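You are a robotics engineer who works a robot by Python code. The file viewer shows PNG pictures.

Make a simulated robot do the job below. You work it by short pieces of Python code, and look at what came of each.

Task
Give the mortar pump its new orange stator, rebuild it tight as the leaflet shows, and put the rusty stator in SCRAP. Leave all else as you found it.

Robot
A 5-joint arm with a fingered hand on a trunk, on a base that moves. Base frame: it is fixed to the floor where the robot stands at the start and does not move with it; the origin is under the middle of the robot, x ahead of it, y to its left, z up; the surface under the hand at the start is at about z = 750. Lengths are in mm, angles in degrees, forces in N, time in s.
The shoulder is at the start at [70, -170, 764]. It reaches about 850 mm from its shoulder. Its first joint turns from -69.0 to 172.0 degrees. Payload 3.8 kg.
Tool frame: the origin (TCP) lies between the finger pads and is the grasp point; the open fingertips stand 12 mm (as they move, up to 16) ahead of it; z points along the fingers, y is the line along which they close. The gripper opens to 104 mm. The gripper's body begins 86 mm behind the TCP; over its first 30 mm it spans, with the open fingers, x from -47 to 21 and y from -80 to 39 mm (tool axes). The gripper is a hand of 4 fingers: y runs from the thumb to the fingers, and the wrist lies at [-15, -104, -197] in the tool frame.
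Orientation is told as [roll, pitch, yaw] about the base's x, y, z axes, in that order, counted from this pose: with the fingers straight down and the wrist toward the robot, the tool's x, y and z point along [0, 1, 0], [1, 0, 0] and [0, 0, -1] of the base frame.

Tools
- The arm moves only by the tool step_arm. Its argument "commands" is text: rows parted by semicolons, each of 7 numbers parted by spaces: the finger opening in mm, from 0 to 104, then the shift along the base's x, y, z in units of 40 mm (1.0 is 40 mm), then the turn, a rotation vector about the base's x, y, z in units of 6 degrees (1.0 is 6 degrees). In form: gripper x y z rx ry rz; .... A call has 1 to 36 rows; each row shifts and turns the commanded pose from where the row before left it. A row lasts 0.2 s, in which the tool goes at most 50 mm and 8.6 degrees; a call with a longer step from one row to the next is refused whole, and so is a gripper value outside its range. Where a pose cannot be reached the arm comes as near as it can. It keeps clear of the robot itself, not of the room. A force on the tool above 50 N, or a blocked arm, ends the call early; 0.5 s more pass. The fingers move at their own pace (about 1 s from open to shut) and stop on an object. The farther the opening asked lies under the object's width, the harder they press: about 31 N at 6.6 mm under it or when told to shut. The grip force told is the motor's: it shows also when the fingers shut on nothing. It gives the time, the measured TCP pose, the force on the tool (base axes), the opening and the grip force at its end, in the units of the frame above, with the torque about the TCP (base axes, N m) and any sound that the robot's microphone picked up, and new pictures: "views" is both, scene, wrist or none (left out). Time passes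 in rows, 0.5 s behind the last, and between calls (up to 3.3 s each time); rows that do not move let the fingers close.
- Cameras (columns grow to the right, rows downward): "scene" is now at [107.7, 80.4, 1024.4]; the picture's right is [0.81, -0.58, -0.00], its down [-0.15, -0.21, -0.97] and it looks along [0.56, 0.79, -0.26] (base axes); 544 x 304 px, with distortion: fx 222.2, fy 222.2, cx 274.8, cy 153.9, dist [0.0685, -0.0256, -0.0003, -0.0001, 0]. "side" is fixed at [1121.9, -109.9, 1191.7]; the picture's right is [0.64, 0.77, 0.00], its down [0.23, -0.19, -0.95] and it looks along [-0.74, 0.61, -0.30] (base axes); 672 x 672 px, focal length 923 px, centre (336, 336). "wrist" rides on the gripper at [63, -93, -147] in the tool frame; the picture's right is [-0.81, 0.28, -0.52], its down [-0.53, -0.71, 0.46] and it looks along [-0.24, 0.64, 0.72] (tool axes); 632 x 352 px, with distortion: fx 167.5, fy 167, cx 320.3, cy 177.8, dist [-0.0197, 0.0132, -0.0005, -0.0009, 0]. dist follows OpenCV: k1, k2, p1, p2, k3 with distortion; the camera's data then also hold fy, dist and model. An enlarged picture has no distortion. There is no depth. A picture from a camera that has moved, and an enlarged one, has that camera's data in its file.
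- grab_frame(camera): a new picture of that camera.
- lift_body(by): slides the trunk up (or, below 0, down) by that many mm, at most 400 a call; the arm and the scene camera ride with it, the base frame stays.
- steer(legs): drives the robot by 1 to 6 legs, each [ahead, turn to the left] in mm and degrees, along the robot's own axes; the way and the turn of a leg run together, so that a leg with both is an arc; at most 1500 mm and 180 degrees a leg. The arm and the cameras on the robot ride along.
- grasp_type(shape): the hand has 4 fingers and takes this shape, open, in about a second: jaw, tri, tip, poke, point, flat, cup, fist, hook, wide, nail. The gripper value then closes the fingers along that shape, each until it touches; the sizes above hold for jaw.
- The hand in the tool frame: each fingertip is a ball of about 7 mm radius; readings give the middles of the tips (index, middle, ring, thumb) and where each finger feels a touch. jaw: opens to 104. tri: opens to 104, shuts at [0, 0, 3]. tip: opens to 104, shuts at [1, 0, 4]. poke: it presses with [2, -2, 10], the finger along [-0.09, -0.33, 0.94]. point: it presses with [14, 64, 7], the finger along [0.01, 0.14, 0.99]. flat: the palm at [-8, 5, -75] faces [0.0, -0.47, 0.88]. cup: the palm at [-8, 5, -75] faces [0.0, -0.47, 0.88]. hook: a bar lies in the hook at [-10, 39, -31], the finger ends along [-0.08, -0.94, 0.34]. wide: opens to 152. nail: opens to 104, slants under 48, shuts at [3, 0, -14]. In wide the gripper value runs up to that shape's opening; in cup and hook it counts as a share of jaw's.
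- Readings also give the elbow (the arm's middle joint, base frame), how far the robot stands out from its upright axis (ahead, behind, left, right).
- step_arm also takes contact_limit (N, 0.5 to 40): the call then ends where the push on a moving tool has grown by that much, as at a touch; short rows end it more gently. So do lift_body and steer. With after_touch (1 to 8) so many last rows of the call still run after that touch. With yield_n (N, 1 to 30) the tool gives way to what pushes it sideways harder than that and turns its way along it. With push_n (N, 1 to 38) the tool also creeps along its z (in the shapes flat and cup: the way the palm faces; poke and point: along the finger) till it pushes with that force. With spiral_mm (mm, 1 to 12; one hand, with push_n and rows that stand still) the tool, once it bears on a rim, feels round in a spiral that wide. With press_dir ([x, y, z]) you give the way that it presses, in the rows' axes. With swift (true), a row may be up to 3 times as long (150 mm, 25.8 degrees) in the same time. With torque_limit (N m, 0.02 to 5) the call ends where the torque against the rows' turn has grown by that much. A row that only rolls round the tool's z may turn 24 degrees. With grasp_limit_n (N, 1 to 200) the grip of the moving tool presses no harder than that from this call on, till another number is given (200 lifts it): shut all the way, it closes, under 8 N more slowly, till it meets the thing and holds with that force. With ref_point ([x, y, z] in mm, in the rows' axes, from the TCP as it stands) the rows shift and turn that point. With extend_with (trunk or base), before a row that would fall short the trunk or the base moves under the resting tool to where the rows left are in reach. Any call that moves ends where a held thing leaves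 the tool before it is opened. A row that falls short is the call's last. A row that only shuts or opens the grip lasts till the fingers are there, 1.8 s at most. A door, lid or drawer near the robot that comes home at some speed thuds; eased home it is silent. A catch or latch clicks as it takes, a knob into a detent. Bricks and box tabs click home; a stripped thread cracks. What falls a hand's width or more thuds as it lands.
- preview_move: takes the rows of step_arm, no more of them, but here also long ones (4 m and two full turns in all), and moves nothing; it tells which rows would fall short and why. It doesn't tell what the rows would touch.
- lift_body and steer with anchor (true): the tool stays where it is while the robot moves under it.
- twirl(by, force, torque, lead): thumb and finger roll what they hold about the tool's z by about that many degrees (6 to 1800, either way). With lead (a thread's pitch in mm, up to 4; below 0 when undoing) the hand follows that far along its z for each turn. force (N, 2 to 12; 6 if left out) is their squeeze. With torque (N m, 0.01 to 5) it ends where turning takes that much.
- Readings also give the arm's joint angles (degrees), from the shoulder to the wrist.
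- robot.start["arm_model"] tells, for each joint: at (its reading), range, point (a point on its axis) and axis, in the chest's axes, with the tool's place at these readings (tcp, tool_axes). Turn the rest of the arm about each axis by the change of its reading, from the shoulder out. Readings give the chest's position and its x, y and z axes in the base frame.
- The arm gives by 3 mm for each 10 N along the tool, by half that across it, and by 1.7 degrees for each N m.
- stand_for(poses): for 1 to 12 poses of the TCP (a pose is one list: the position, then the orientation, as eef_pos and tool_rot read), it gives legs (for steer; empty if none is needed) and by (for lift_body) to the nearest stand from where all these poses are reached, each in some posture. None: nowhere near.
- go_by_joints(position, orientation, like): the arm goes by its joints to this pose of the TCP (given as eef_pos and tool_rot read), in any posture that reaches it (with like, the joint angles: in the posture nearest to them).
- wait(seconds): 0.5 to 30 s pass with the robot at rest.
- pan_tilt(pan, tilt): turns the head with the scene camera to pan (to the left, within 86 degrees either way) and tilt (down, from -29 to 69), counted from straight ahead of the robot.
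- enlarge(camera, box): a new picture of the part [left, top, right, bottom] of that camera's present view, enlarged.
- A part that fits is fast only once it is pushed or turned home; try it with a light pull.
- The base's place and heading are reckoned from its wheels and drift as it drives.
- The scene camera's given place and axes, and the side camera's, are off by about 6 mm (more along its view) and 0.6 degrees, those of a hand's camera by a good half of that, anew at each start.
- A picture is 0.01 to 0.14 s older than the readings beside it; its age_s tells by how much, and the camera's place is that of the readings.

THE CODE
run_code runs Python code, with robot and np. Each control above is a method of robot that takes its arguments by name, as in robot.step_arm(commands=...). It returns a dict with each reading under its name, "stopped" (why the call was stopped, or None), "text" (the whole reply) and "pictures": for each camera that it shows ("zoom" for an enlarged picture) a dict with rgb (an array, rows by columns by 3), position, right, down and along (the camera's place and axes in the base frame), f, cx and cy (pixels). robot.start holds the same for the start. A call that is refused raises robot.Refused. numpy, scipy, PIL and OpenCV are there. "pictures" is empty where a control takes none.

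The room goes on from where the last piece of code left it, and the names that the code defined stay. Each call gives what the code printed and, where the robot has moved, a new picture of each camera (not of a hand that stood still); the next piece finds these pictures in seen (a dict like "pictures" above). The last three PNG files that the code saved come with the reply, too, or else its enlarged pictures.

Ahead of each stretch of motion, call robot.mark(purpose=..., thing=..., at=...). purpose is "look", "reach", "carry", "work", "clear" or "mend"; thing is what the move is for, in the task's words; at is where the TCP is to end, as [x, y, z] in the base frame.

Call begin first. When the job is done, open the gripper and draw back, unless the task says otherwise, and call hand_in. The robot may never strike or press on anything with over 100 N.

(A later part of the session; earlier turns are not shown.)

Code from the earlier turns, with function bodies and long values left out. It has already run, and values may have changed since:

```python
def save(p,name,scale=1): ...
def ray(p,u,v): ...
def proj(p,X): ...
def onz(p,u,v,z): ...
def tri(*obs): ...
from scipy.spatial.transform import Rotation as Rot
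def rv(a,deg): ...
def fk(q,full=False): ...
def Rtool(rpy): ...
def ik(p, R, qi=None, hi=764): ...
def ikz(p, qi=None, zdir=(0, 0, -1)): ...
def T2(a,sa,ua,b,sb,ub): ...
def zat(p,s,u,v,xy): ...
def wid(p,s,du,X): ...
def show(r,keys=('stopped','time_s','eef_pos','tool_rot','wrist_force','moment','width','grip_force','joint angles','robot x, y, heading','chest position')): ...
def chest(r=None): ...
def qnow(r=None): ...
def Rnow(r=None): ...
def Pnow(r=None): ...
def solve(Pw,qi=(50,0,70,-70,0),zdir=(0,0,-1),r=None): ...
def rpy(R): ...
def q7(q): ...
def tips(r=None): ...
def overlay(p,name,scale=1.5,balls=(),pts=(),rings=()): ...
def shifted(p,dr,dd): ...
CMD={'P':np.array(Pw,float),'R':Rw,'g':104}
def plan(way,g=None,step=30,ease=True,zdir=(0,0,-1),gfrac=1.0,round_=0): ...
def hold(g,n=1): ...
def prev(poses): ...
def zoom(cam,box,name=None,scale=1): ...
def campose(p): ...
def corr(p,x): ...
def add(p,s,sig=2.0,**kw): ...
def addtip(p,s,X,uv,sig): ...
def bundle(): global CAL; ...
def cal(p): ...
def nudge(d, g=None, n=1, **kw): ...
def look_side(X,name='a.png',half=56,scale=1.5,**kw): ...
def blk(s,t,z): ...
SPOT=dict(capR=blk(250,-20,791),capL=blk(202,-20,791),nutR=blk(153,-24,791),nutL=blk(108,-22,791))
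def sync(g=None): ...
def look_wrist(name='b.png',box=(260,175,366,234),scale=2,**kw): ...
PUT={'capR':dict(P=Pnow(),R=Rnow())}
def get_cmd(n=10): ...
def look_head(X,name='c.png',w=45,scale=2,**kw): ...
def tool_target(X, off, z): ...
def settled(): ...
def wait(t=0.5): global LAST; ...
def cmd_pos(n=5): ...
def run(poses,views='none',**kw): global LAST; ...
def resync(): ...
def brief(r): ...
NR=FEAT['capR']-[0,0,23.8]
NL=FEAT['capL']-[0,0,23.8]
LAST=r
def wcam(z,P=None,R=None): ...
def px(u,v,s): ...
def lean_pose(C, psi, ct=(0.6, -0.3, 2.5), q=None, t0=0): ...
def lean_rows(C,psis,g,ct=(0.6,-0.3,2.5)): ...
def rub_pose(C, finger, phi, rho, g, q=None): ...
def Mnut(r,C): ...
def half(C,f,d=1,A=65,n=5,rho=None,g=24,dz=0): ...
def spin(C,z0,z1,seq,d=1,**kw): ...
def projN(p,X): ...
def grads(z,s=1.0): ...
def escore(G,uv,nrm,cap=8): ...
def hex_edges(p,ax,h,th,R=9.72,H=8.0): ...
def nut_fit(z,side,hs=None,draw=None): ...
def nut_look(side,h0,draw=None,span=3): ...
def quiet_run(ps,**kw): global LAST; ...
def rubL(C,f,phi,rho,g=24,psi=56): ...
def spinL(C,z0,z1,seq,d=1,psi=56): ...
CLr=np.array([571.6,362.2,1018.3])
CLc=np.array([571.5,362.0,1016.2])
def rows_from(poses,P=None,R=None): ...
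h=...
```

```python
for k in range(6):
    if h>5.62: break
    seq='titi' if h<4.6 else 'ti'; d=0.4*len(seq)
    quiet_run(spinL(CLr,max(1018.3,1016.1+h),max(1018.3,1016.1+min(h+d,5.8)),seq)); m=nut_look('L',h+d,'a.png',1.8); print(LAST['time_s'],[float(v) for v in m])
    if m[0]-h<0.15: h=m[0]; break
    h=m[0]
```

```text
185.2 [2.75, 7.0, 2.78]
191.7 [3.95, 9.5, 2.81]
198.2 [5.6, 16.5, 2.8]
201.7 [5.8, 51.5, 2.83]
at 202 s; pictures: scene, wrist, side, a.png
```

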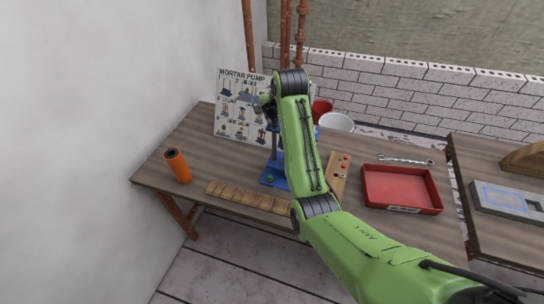

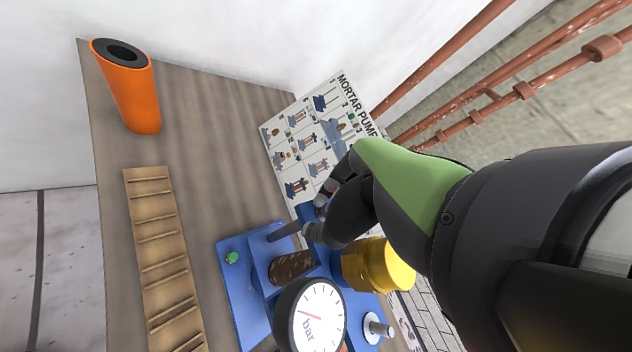

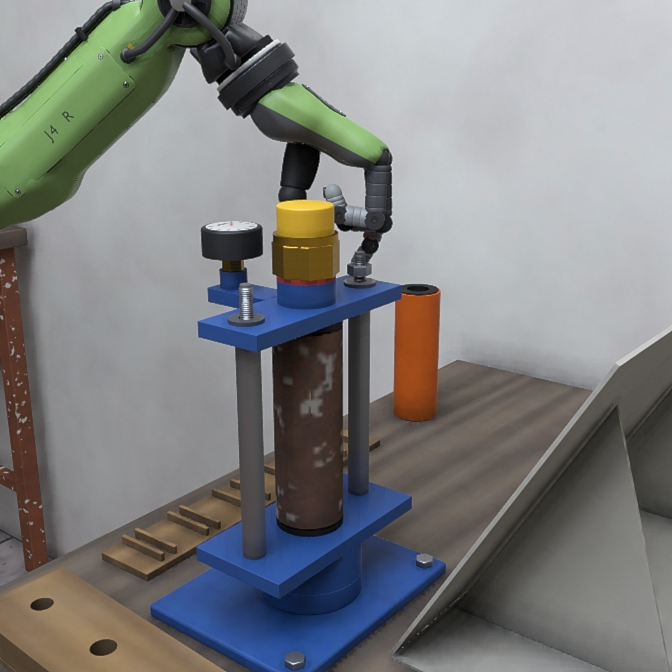

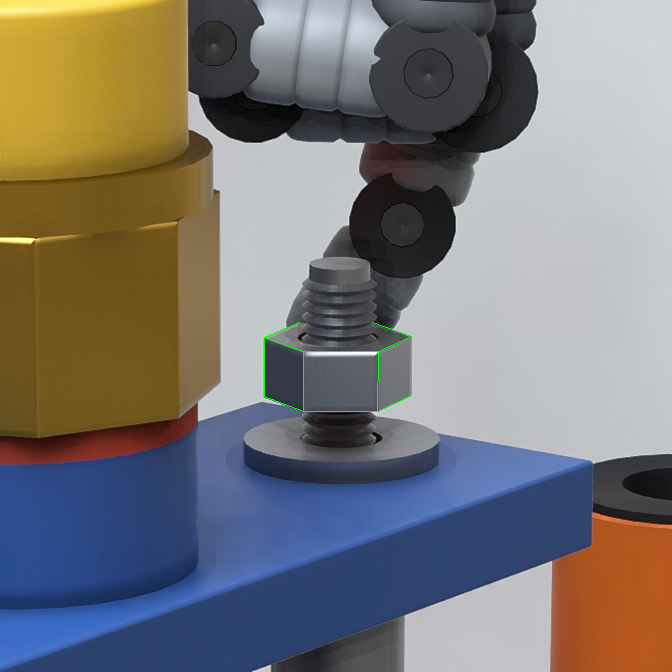

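```python
G=tool_target([571.7,362.0],(0.6,-0.3),1022.3); q,Rn,e=solve(G,qnow())
r=run([rubL([571.6,362.2,1022.3],'i',35,19.5,psi=53),(G,Rn,26)])
r=run(hold(0),grasp_limit_n=6)
r=run(nudge([0,0,4],n=3))
m=nut_look('L',8,'a.png',3.5); print(m)
```

```text
t 202.5 stop:  | P [572.6, 361.7, 1022.5] cmd [ 572.3  361.8 1022.3] rot [0.2, -0.3, 47.6] F [0.6, -0.3, -0.3] M [0.01, 0.0, -0.07] w 27.4 gf 0.0 tips [-0.1, 20.5, 3.8] [0.3, -21.0, 3.1] {}
t 204.0 stop:  | P [572.6, 361.4, 1022.3] cmd [ 572.3  361.8 1022.3] rot [-0.1, -0.3, 47.6] F [-0.2, -0.4, -0.3] M [-0.02, -0.01, 0.0] w 15.6 gf 5.1 tips [1.1, 12.7, 3.9] [-0.7, -14.6, 3.2] {'mean force': [-0.32, -0.42, 0.19], 'touch': [[1.5, 7.3, 4.7], None, None, [-0.4, -8.4, 3.5]]}
t 205.1 stop:  | P [571.9, 359.8, 1025.5] cmd [ 572.3  361.8 1026.3] rot [-0.1, -0.3, 47.6] F [-0.4, 0.3, -0.6] M [-0.03, -0.01, -0.02] w 14.6 gf 6.0 tips [-0.4, 13.8, 4.2] [0.8, -14.7, 2.9] {'touch': [[0.7, 8.4, 4.4], None, None, [-1.0, -9.2, 2.7]]}
(np.float64(9.35), np.float64(11.5), np.float64(2.42))
at 205 s; pictures: scene, wrist, side, a.png
```

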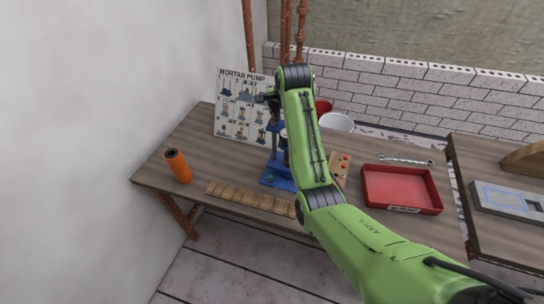

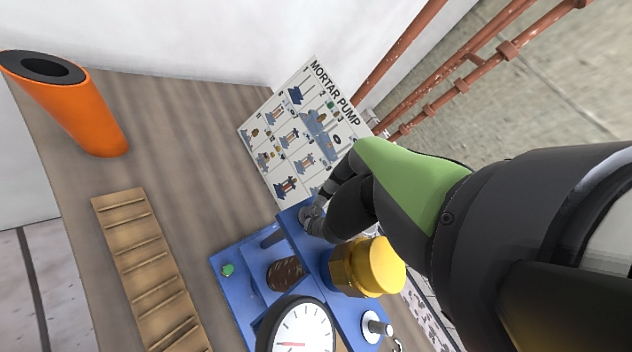

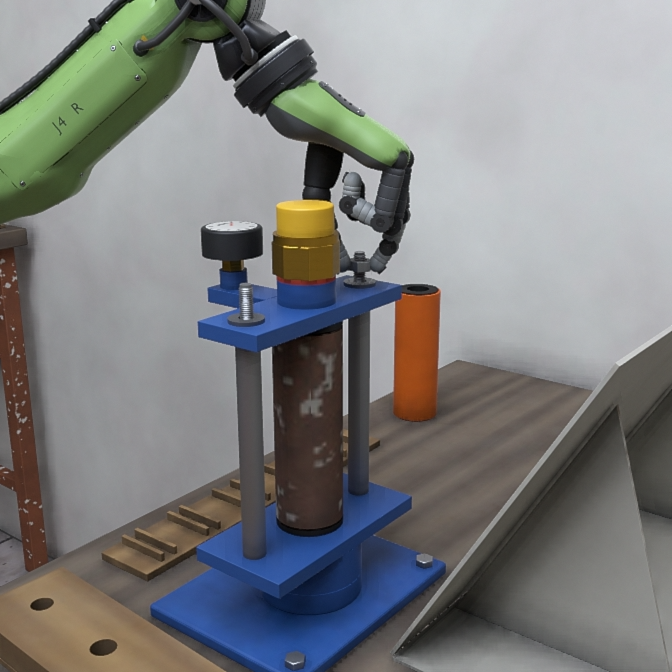

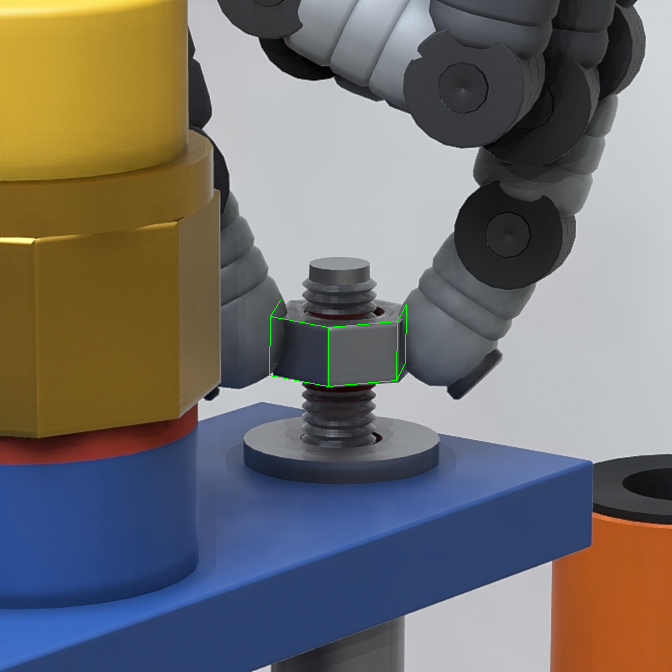

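```python
S=SPOT['nutL']
robot.mark(purpose='carry',thing='nut of the left tie rod',at=S.round().tolist())
r=run(nudge([0,0,20],n=4))
VNL={'side':look_side(NL+[0,0,22],None),'wrist':look_wrist(None,box=(270,185,346,227)),'cmd':CMD['P'].copy()}
ps=plan([CMD['P']+[0,0,42],[580,335,1112],[608,235,1112],[615,125,1040],S+[0,-4,70],S+[0,0,6]],step=38,round_=45)
r=run(ps)
r=run(nudge([0,0,-11],n=9),contact_limit=2.0)
z=look_wrist('b.png',box=(270,185,346,227),scale=1)
```

```text
t 206.3 stop:  | P [573.7, 361.5, 1046.6] cmd [ 572.3  361.8 1046.3] rot [-0.1, -0.3, 47.6] F [-0.2, 0.3, 0.2] M [0.01, 0.0, 0.0] w 13.4 gf 6.3 tips [-0.4, 13.8, 4.2] [0.8, -14.7, 2.9] {'touch': [[0.5, 8.9, 4.2], None, None, [-0.7, -8.7, 2.5]]}
t 210.8 stop:  | P [610.3, 101.7, 796.4] cmd [610.8 102.2 797. ] rot [0.2, -0.5, 10.8] F [-0.1, 0.6, -0.6] M [0.0, -0.03, 0.0] w 13.4 gf 6.0 tips [0.3, 13.1, 3.4] [0.3, -14.0, 2.7] {'touch': [[0.7, 9.0, 3.5], None, None, [-0.7, -9.3, 3.4]]}
t 212.4 stop: stopped in row 6: the force on the tool changed by as much as was asked; the commanded pos | P [611.3, 100.3, 792.6] cmd [610.8 101.  792.1] rot [0.3, -0.4, 10.8] F [0.5, 0.1, 1.0] M [0.02, 0.03, -0.02] w 13.2 gf 5.8 tips [-0.1, 13.7, 4.6] [0.3, -14.0, 2.7] {'touch': [[1.8, 9.0, 4.1], None, None, [-1.1, -10.2, 3.5]]}
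at 212 s; pictures: scene, wrist, side, b.png
```

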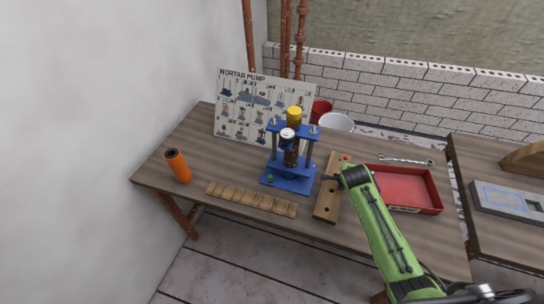

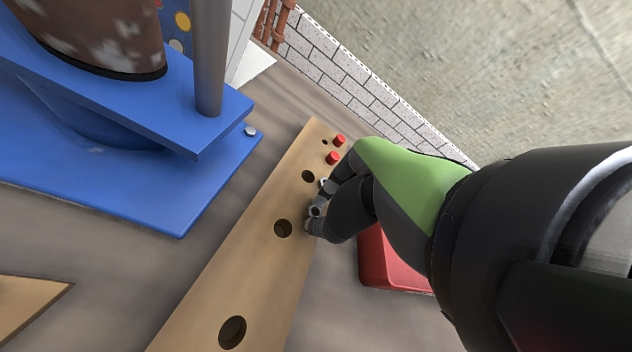

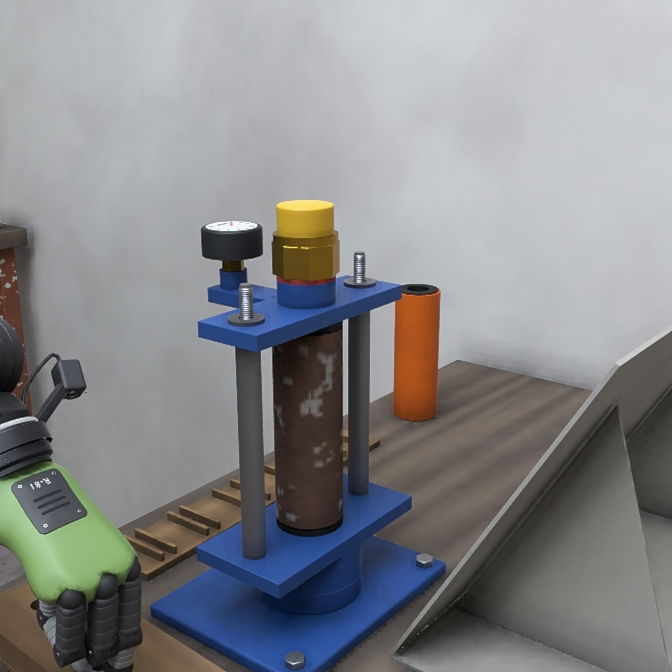

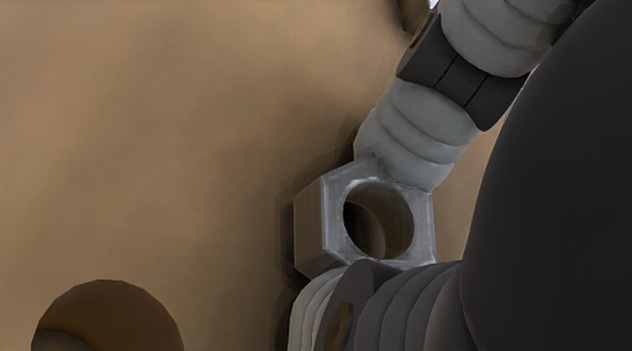

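```python
PUT['nutL']=dict(cmd=CMD['P'].copy(),P=Pnow(),R=Rnow())
robot.mark(purpose='clear',thing='nut of the left tie rod',at=(CMD['P']+[0,0,50]).round().tolist())
r=run(hold(26)+nudge([0,-2,50],g=26,n=3))
PUT['nutL']['view']=look_wrist('c.png',box=(220,130,380,290),scale=1)
robot.mark(purpose='reach',thing='washer on the right tie rod',at=[601,234,1010])
LAST=robot.grasp_type(shape='nail'); CMD['g']=104; brief(LAST)
ps=plan([[615,125,1030],[603,220,1080],[600.6,234.3,1062],[600.6,234.3,1036]],g=37,step=38,round_=45)
r=run(ps); print(r['fingertips'])
z=look_side(NR+[0,0,20],'a.png',half=70,scale=1.3,balls=[(t,7) for t in tips()]); zw=look_wrist('b.png',box=(260,180,366,239),scale=1.3)
```

```text
t 214.4 stop:  | P [610.3, 97.8, 841.2] cmd [610.8  99.  842.1] rot [0.0, -0.3, 7.0] F [0.2, 0.3, 0.4] M [-0.02, -0.04, -0.01] w 26.9 gf 0.0 tips [-0.5, 20.9, 4.9] [-0.2, -20.5, 3.9] {}
t 215.3 stop:  | P [610.5, 97.8, 841.0] cmd [610.8  99.  842.1] rot [-0.1, -0.3, 7.0] F [-0.9, 0.8, 0.3] M [-0.02, 0.01, 0.02] w 97.9 gf 0.2 tips [-0.3, 57.7, 1.7] [-0.5, -58.2, 2.4] {}
t 218.2 stop:  | P [601.4, 234.8, 1035.8] cmd [ 600.6  234.3 1036. ] rot [-0.2, 0.1, 26.4] F [-0.2, -1.1, 0.4] M [0.02, 0.02, -0.01] w 37.3 gf 0.1 tips [2.4, 26.2, -14.7] [0.5, -27.2, -14.9] {}
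[[2.4, 26.2, -14.7], [-8.3, -4.0, -47.3], [-25.2, -8.0, -56.0], [0.5, -27.2, -14.9]]
at 218 s; pictures: scene, wrist, side, c.png, a.png, b.png
```

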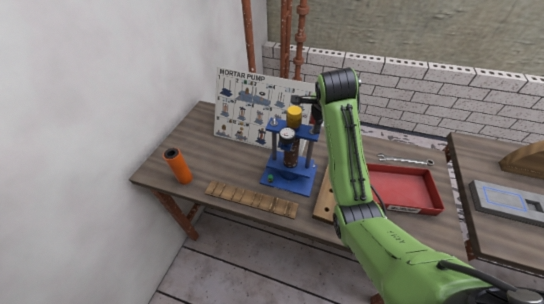

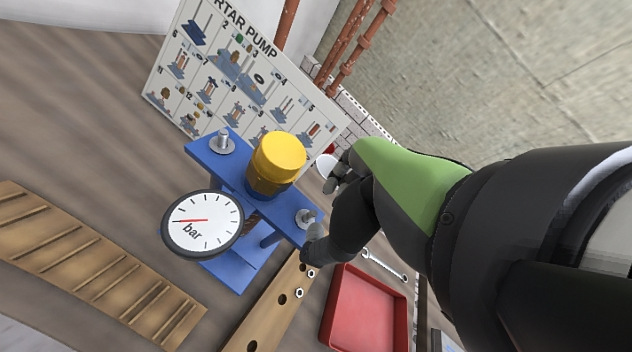

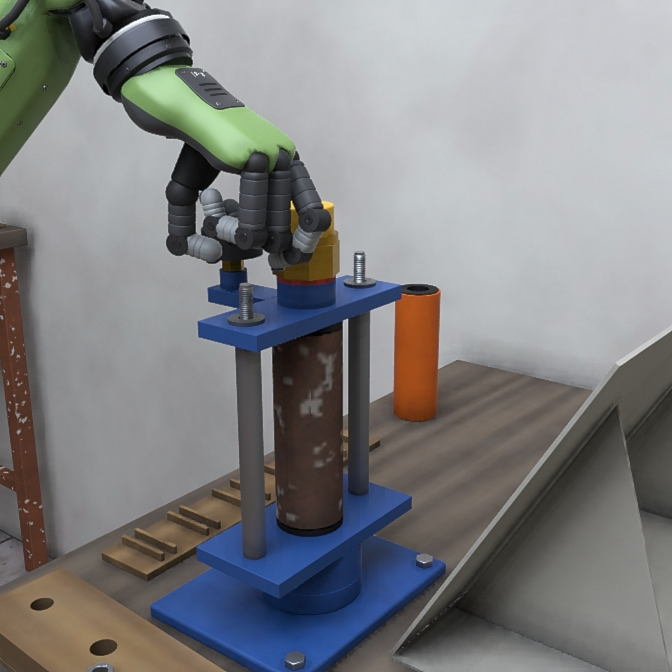

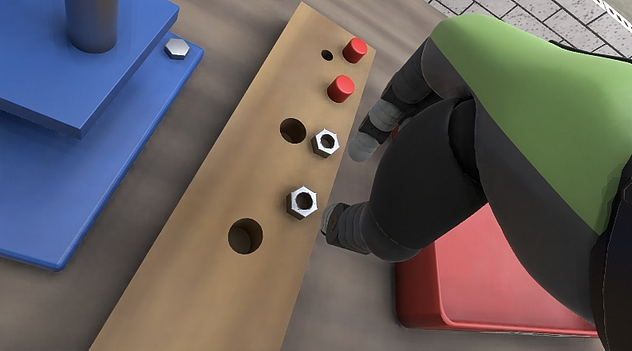

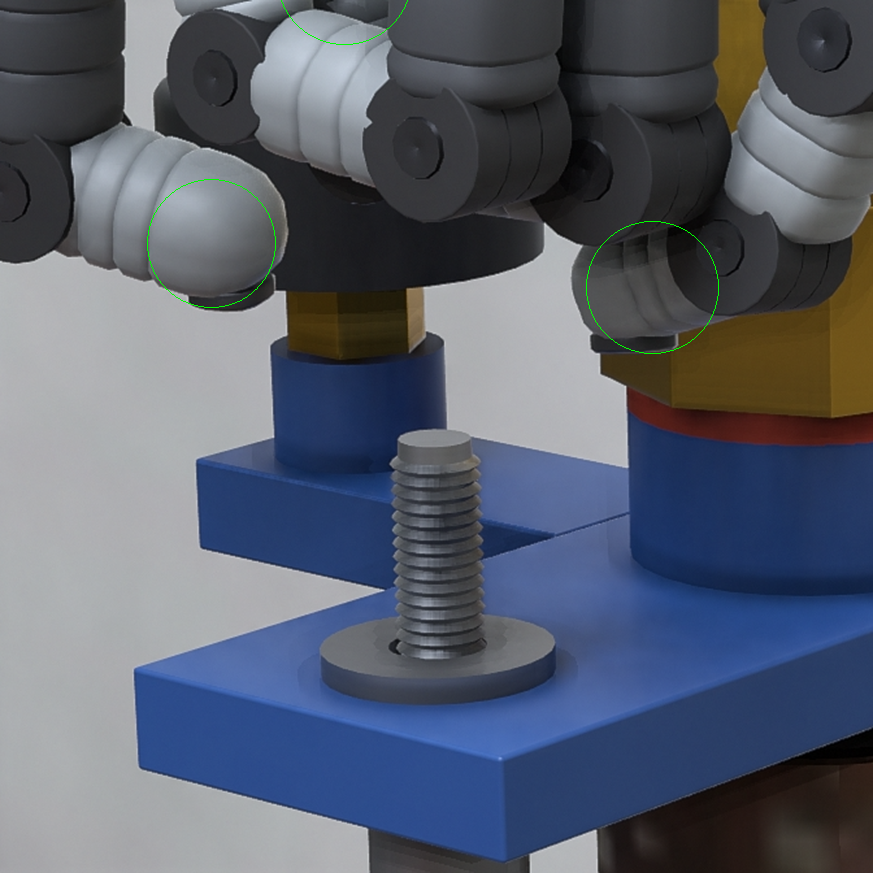

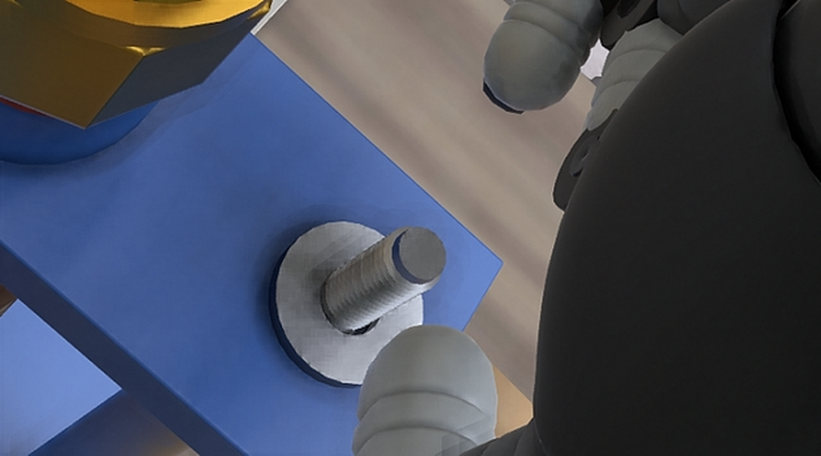

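```python
wc=wcam(zw)
print('rod top',onz(wc,*px(420,254,1.3),4.8),'washer',onz(wc,*px(350,301,1.3),4.8+23.2))
print('index',onz(wc,*px(536,60,1.3),-16.5),'thumb',onz(wc,*px(428,392,1.3),-17),'nail',onz(wc,*px(500,102,1.3),-8))
zh=look_head(Pnow()+[0,0,10],'c.png',w=45,scale=1.6,balls=[(t,7) for t in tips()])
```

```text
rod top [-0.2  0.7  4.8] washer [-0.7  0.6 28. ]
index [  0.8  25.3 -16.5] thumb [  1.8 -27.2 -17. ] nail [ 0.5 22.  -8. ]
at 218 s; pictures: c.png
```

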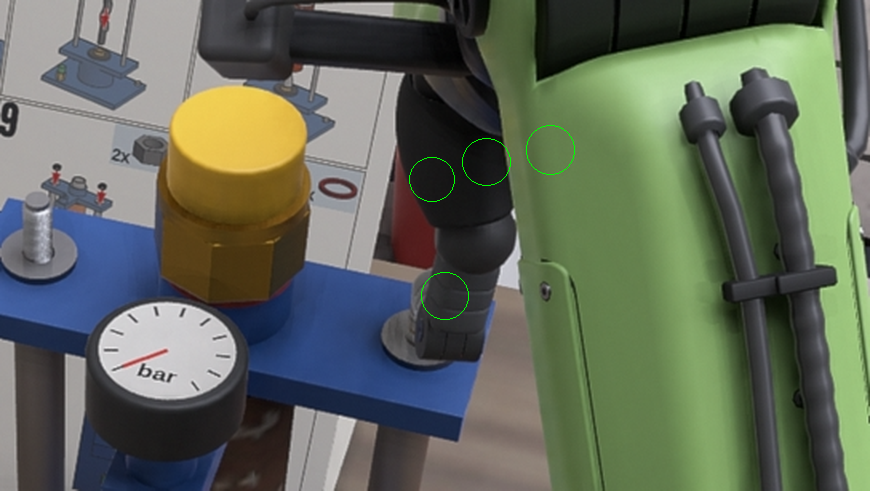

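```python
def tshift(x,y,z=0): 
    d=CMD['R']@np.array([x,y,0.]); return np.array([d[0],d[1],z])
r=run(nudge(tshift(-4.6,1.0,-18),g=36,n=2))
r=run(nudge([0,0,-24],n=12),contact_limit=2.5)
z=look_side(NR+[0,0,10],'a.png',half=70,scale=1.3)
```

```text
t 219.0 stop:  | P [603.1, 231.0, 1017.8] cmd [ 603.5  230.6 1018. ] rot [-0.3, 0.0, 25.5] F [-0.1, 0.1, 0.0] M [0.0, 0.03, 0.0] w 35.9 gf 0.0 tips [1.8, 25.1, -14.0] [1.2, -25.7, -14.7] {}
t 222.2 stop: stopped in row 12: the force on the tool changed by as much as was asked; the commanded po | P [604.2, 230.0, 995.6] cmd [603.4 230.6 996.6] rot [-0.3, -0.1, 25.5] F [-0.6, -0.7, 1.7] M [0.04, 0.0, 0.02] w 36.2 gf 0.0 tips [1.8, 25.1, -14.0] [1.2, -25.7, -14.7] {'touch': [[5.3, 21.7, -5.1], None, None, None]}
at 222 s; pictures: scene, wrist, side, a.png
```

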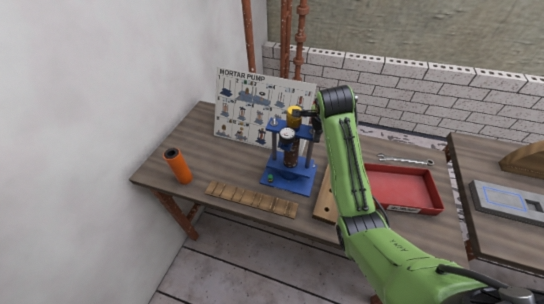

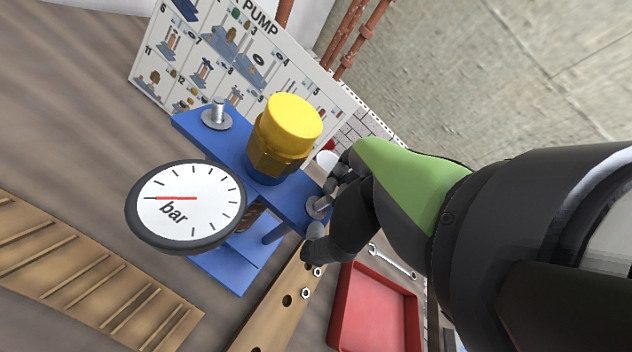

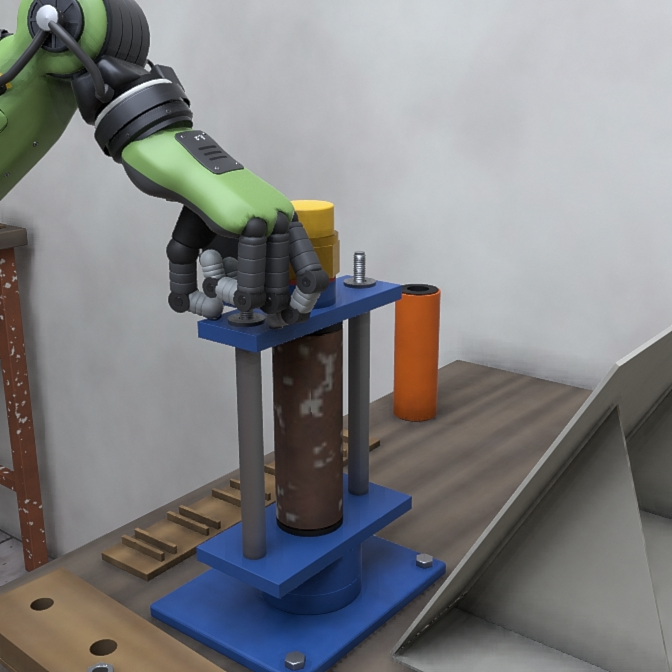

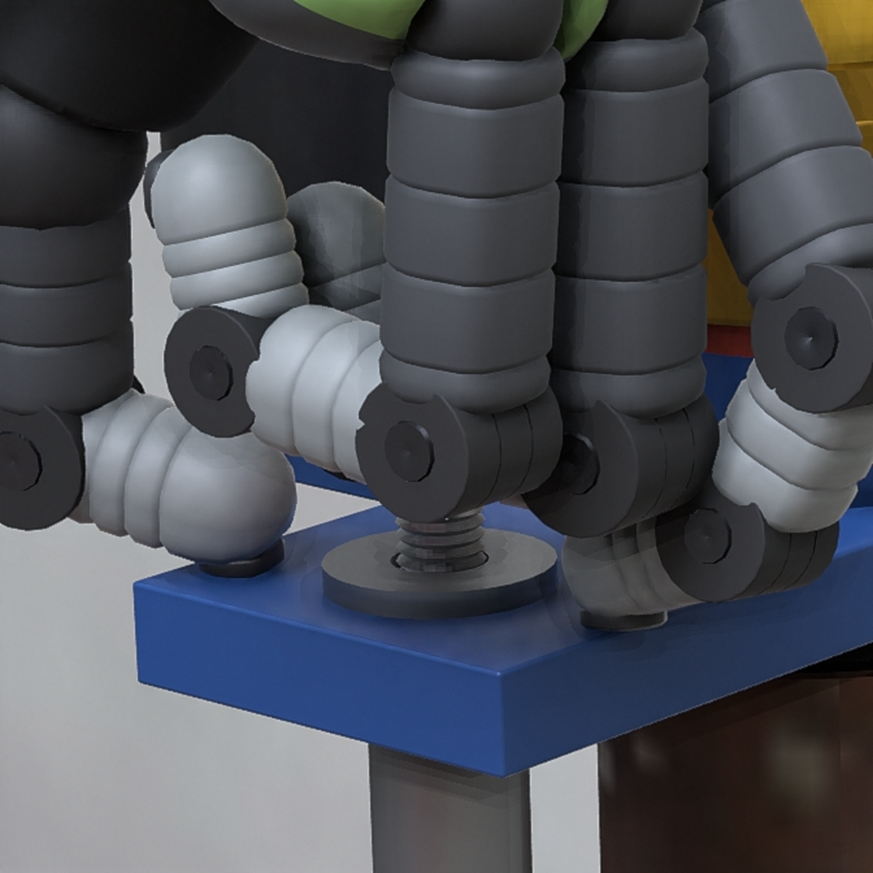

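```python
robot.mark(purpose='work',thing='washer on the right tie rod',at=[603,231,1030])
P_before=CMD['P'].copy()
r=run(hold(0),grasp_limit_n=5,push_n=3)
z=look_side(NR+[0,0,10],'a.png',half=56,scale=1)
r=run(nudge([0,0,8],n=2))
z=look_side(NR+[0,0,10],'b.png',half=56,scale=1); zw=look_wrist('c.png',box=(280,180,356,222),scale=1.2)
```

```text
t 224.2 stop:  | P [603.7, 230.5, 995.9] cmd [603.2 230.9 995.7] rot [-0.1, 0.0, 25.6] F [0.3, -0.1, 2.1] M [-0.02, 0.03, -0.02] w 18.3 gf 5.0 tips [3.1, 15.9, -15.2] [3.1, -17.9, -14.4] {'touch': [[1.6, 10.1, -8.1], None, None, [-0.6, -13.0, -7.5]]}
t 225.0 stop:  | P [603.2, 230.4, 1005.5] cmd [ 603.2  230.9 1003.7] rot [-0.3, 0.0, 25.6] F [-0.5, 1.3, -1.0] M [0.0, 0.01, 0.0] w 17.8 gf 4.3 tips [2.3, 16.7, -12.9] [3.1, -17.9, -14.4] {'touch': [[2.0, 11.0, -8.4], None, None, [-0.2, -13.7, -6.8]]}
at 225 s; pictures: scene, wrist, side, a.png, b.png, c.png
```

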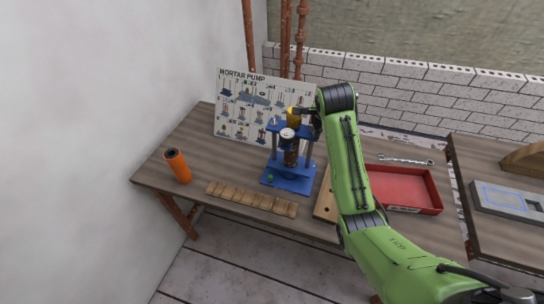

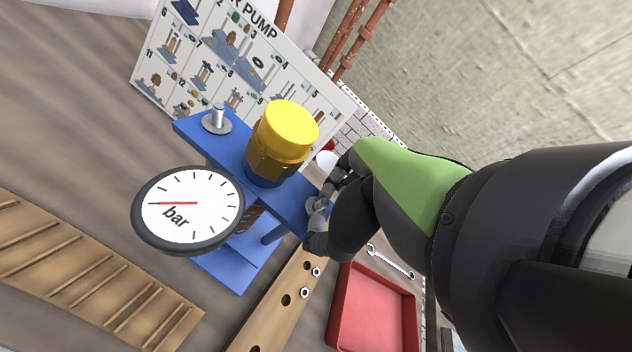

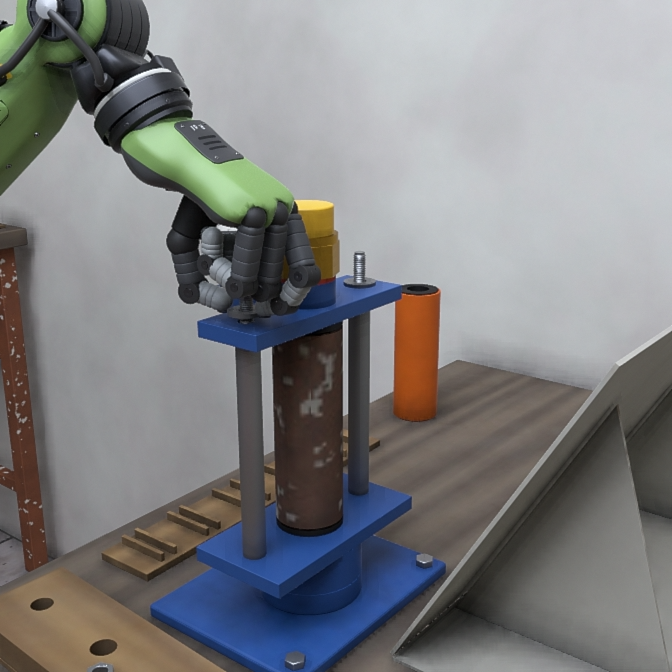

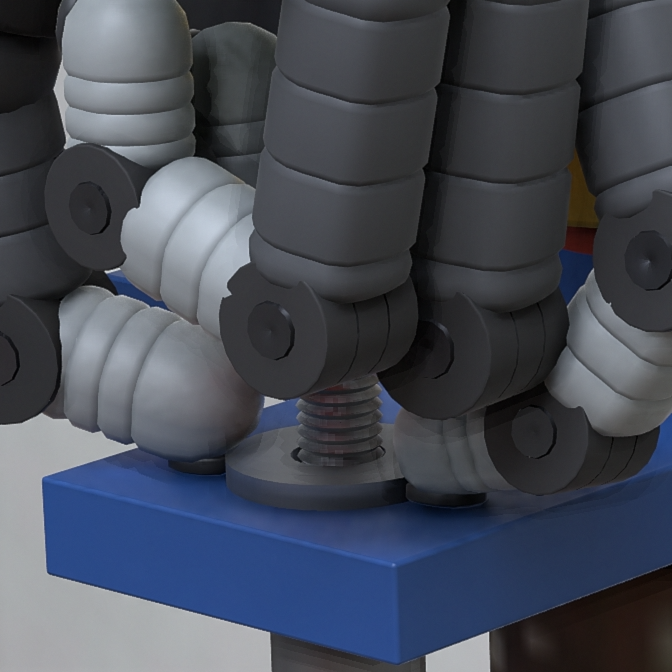

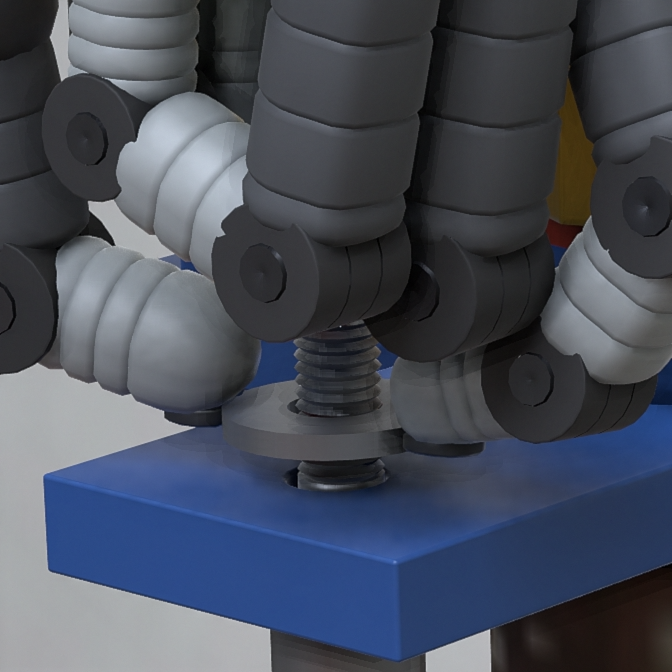

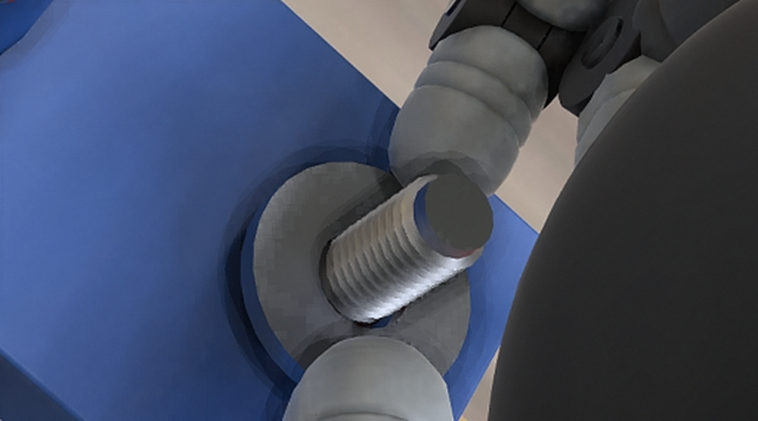

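```python
r=run(nudge([0,0,26],n=4))
z=look_side(NR+[0,0,20],'b.png',half=56,scale=1); zw=look_wrist('c.png',box=(280,180,356,222),scale=1.2); VWR={'side':z,'wrist':zw,'cmd':CMD['P'].copy()}
for Pw in ([445.5,225.4,780],[431.5,278.5,780],[415,341,780]):
    q,Rn,e=solve(Pw); print(q,rpy(Rn),e)
```

```text
t 226.1 stop:  | P [603.3, 229.8, 1029.6] cmd [ 603.2  230.9 1029.7] rot [-0.4, 0.0, 25.6] F [0.5, 0.1, 0.0] M [0.0, -0.01, -0.01] w 17.8 gf 5.1 tips [2.6, 16.2, -14.2] [3.1, -17.9, -14.4] {'touch': [[1.2, 11.7, -7.8], None, None, [0.0, -13.3, -6.5]]}
[ -1.4  -1.8 100.8 -62.5  -3.1] [ 0.  -0.  45.6] 7.4999999088009275e-06
[  3.7  -7.4  94.6 -62.  -12.3] [ 0.  -0.  53.5] 7.499999872509399e-06
[ 10.3 -12.6  85.1 -60.5 -21. ] [ 0.  -0.  62.5] 7.4999998087971464e-06
at 226 s; pictures: scene, wrist, side, b.png, c.png
```

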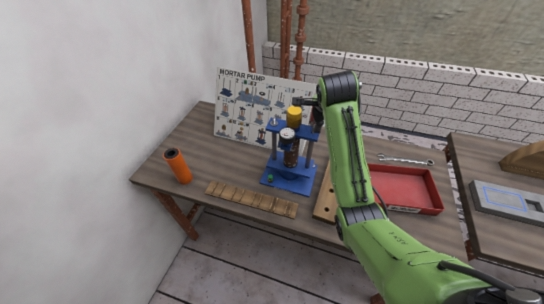

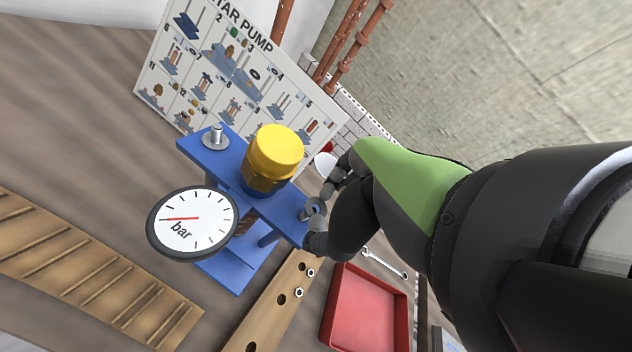

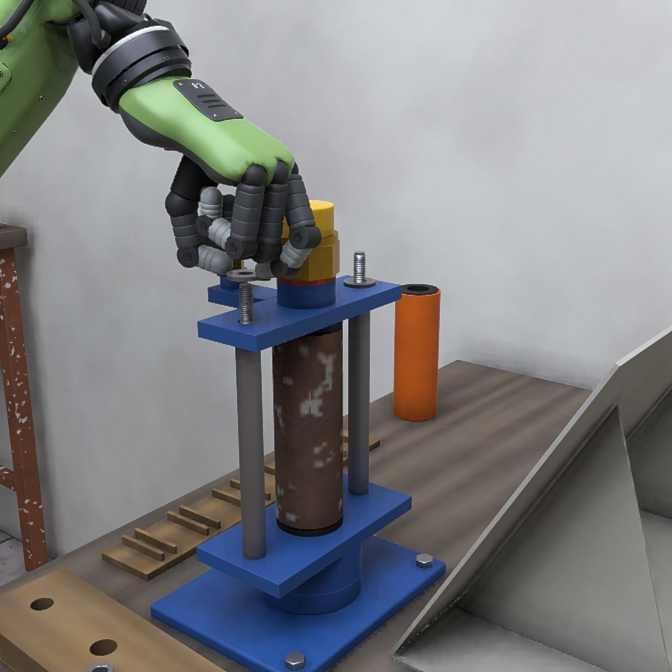

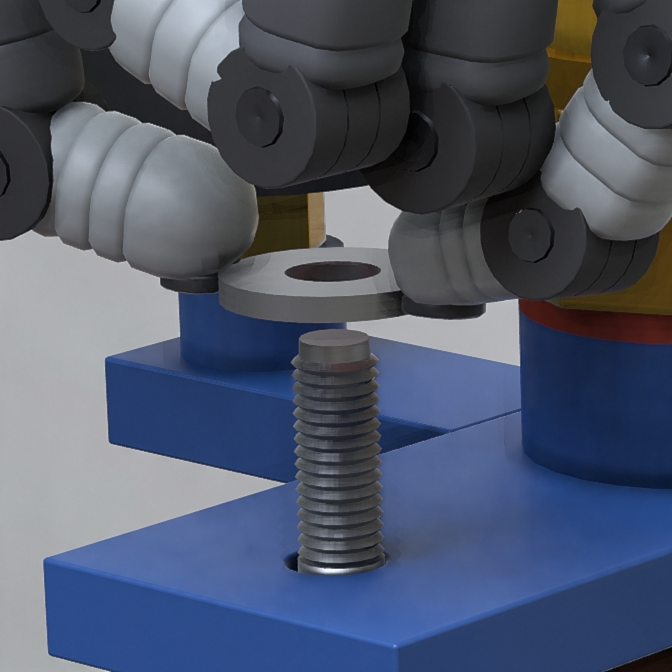

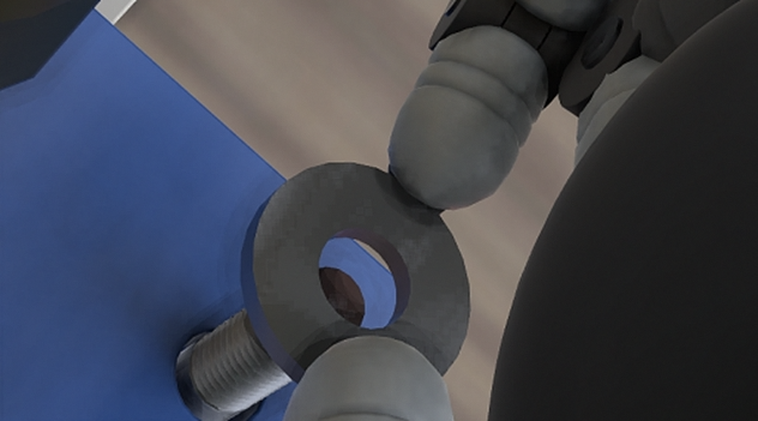

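```python
SPOT['wR']=blk(117,17,774); SPOT['wL']=blk(195,17,774); S=SPOT['wR']
robot.mark(purpose='carry',thing='washer of the right tie rod',at=S.round().tolist())
ps=plan([CMD['P']+[1,-10,6],[612,128,1020],S+[0,-8,80],S+[0,0,7]],step=36,round_=45)
r=run(ps)
r=run(nudge([0,0,-12],n=9),contact_limit=2.0)
z=look_wrist('b.png',box=(280,180,356,222),scale=1)
```

```text
t 229.1 stop:  | P [613.3, 141.2, 781.7] cmd [613.1 142.1 781. ] rot [-0.1, -0.1, 17.4] F [0.3, -0.3, -0.1] M [0.01, -0.01, -0.05] w 18.1 gf 4.9 tips [2.6, 16.2, -14.2] [3.1, -17.9, -14.4] {'touch': [[2.1, 11.4, -7.4], None, None, [0.2, -12.4, -6.9]]}
t 231.3 stop: stopped in row 8: the force on the tool changed by as much as was asked; the commanded pos | P [612.8, 142.3, 775.9] cmd [613.1 142.1 773.5] rot [0.1, -0.1, 17.6] F [0.5, -0.6, 1.1] M [-0.02, 0.0, -0.02] w 18.1 gf 4.7 tips [2.6, 16.2, -14.2] [2.1, -18.0, -15.0] {'touch': [[1.5, 11.1, -8.3], None, None, [0.9, -13.4, -8.0]]}
at 231 s; pictures: scene, wrist, side, b.png
```

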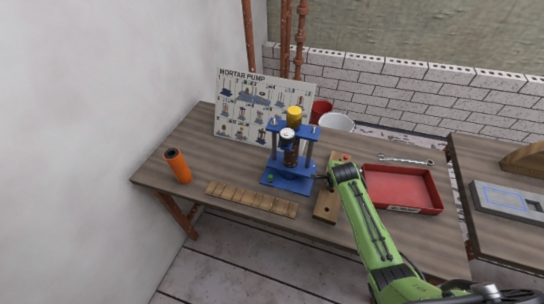

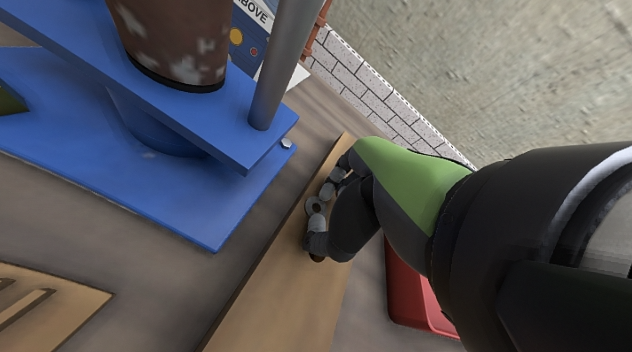

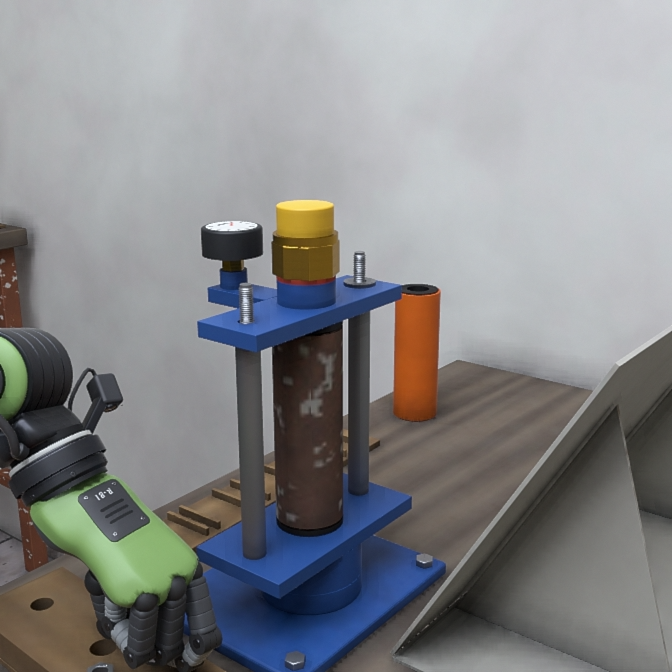

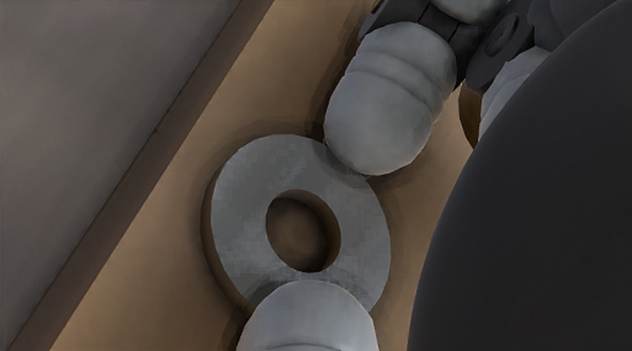

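```python
PUT['wR']=dict(cmd=CMD['P'].copy(),P=Pnow(),R=Rnow())
robot.mark(purpose='clear',thing='washer of the right tie rod',at=(CMD['P']+[0,0,30]).round().tolist())
r=run(hold(35)+nudge([0,-1,30],g=35,n=2))
PUT['wR']['view']=look_wrist('c.png',box=(240,180,346,239),scale=1)
robot.mark(purpose='reach',thing='washer on the left tie rod',at=[574,358,997])
T=np.array([574.6,358.3,0])
ps=plan([CMD['P']+[0,-8,50],[612,130,1030],[606,240,1102],[577,350,1094],T+[0,0,1070],T+[0,0,1030]],g=36,step=38,round_=45)
r=run(ps)
z=look_side(NL+[0,0,20],'a.png',half=56,scale=1); zw=look_wrist('b.png',box=(260,180,366,239),scale=1.3)
```

```text
t 233.1 stop:  | P [613.5, 141.4, 802.9] cmd [613.1 141.1 803.5] rot [-0.1, -0.2, 16.4] F [0.0, 0.8, 0.5] M [-0.01, -0.01, -0.01] w 34.4 gf 0.1 tips [2.4, 23.8, -13.6] [2.1, -26.0, -15.0] {}
t 237.3 stop:  | P [575.6, 357.1, 1030.6] cmd [ 574.6  358.3 1030. ] rot [-0.3, 0.1, 47.3] F [-0.4, 0.4, 0.1] M [-0.02, 0.02, 0.01] w 35.0 gf 0.0 tips [2.4, 23.8, -13.6] [0.6, -25.9, -14.5] {}
at 237 s; pictures: scene, wrist, side, c.png, a.png, b.png
```

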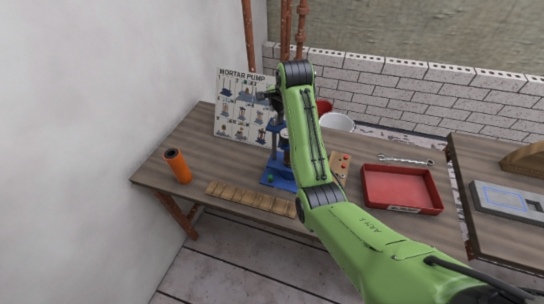

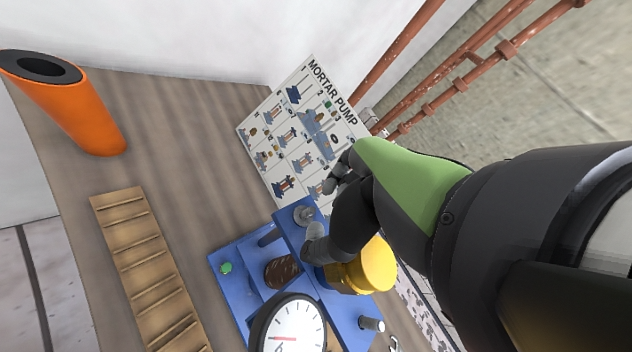

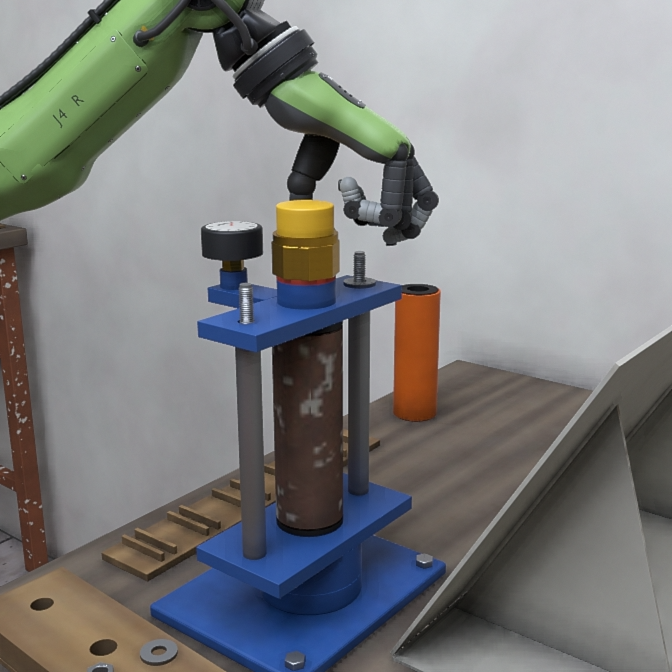

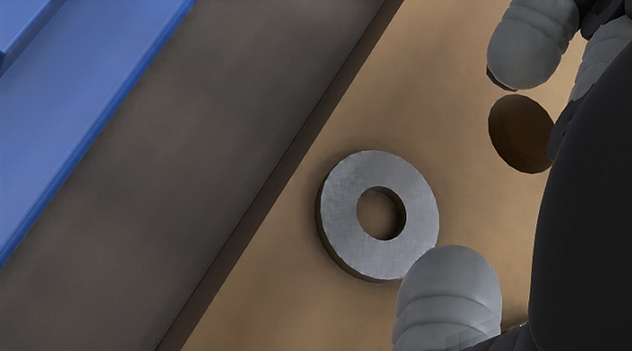

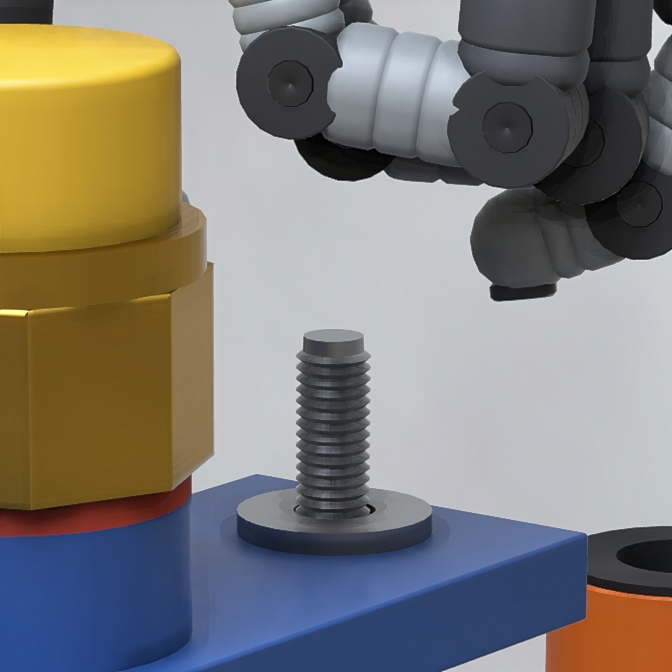

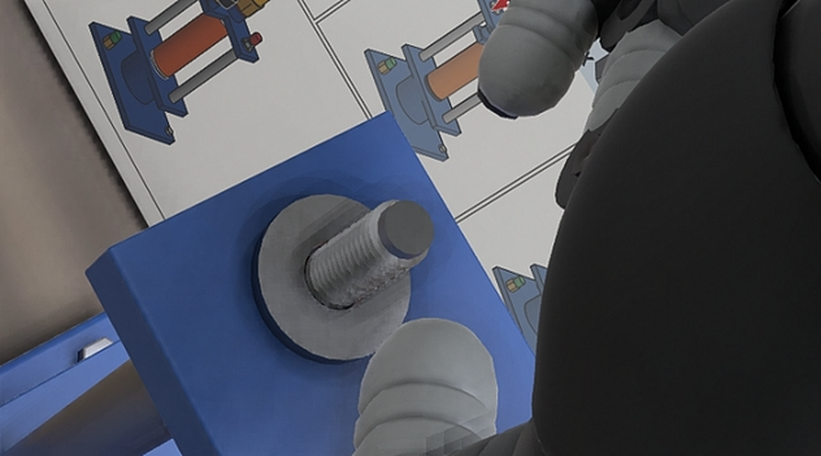

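```python
zt=-7.5+(336-299)/7.7/0.975
Xt=onz(wcam(zw),*px(407,227,1.3),zt); print(Xt)
d=tshift(Xt[0]-4.2,Xt[1]+0.4,-20); print(d); assert np.linalg.norm(d[:2])<3
r=run(nudge(d,g=36,n=2))
r=run(nudge([0,0,-17],n=9),contact_limit=2.5)
print(r['fingertips'],r.get('touch'))
z=look_side(NL+[0,0,20],'a.png',half=56,scale=1)
```

```text
[ 5.8 -0.9 -2.6]
[ -1.5   0.7 -20. ]
t 238.1 stop:  | P [572.9, 358.3, 1010.3] cmd [ 573.1  359.  1010. ] rot [-0.1, 0.0, 47.6] F [-0.5, 0.8, 0.2] M [-0.02, 0.0, -0.02] w 35.0 gf 0.1 tips [2.4, 23.8, -13.6] [0.6, -25.9, -14.5] {}
t 240.6 stop: stopped in row 9: the force on the tool changed by as much as was asked; the commanded pos | P [573.5, 361.0, 998.0] cmd [573.1 359.1 996.4] rot [0.0, -0.1, 47.6] F [-0.4, -0.6, 0.1] M [0.01, 0.02, 0.0] w 35.5 gf 0.1 tips [1.8, 24.7, -14.2] [1.1, -25.6, -15.4] {'touch': [[4.8, 21.2, -7.0], None, None, None]}
[[1.8, 24.7, -14.2], [-9.3, -4.2, -46.8], [-25.1, -7.3, -56.8], [1.1, -25.6, -15.4]] [[4.8, 21.2, -7.0], None, None, None]
at 241 s; pictures: scene, wrist, side, a.png
```

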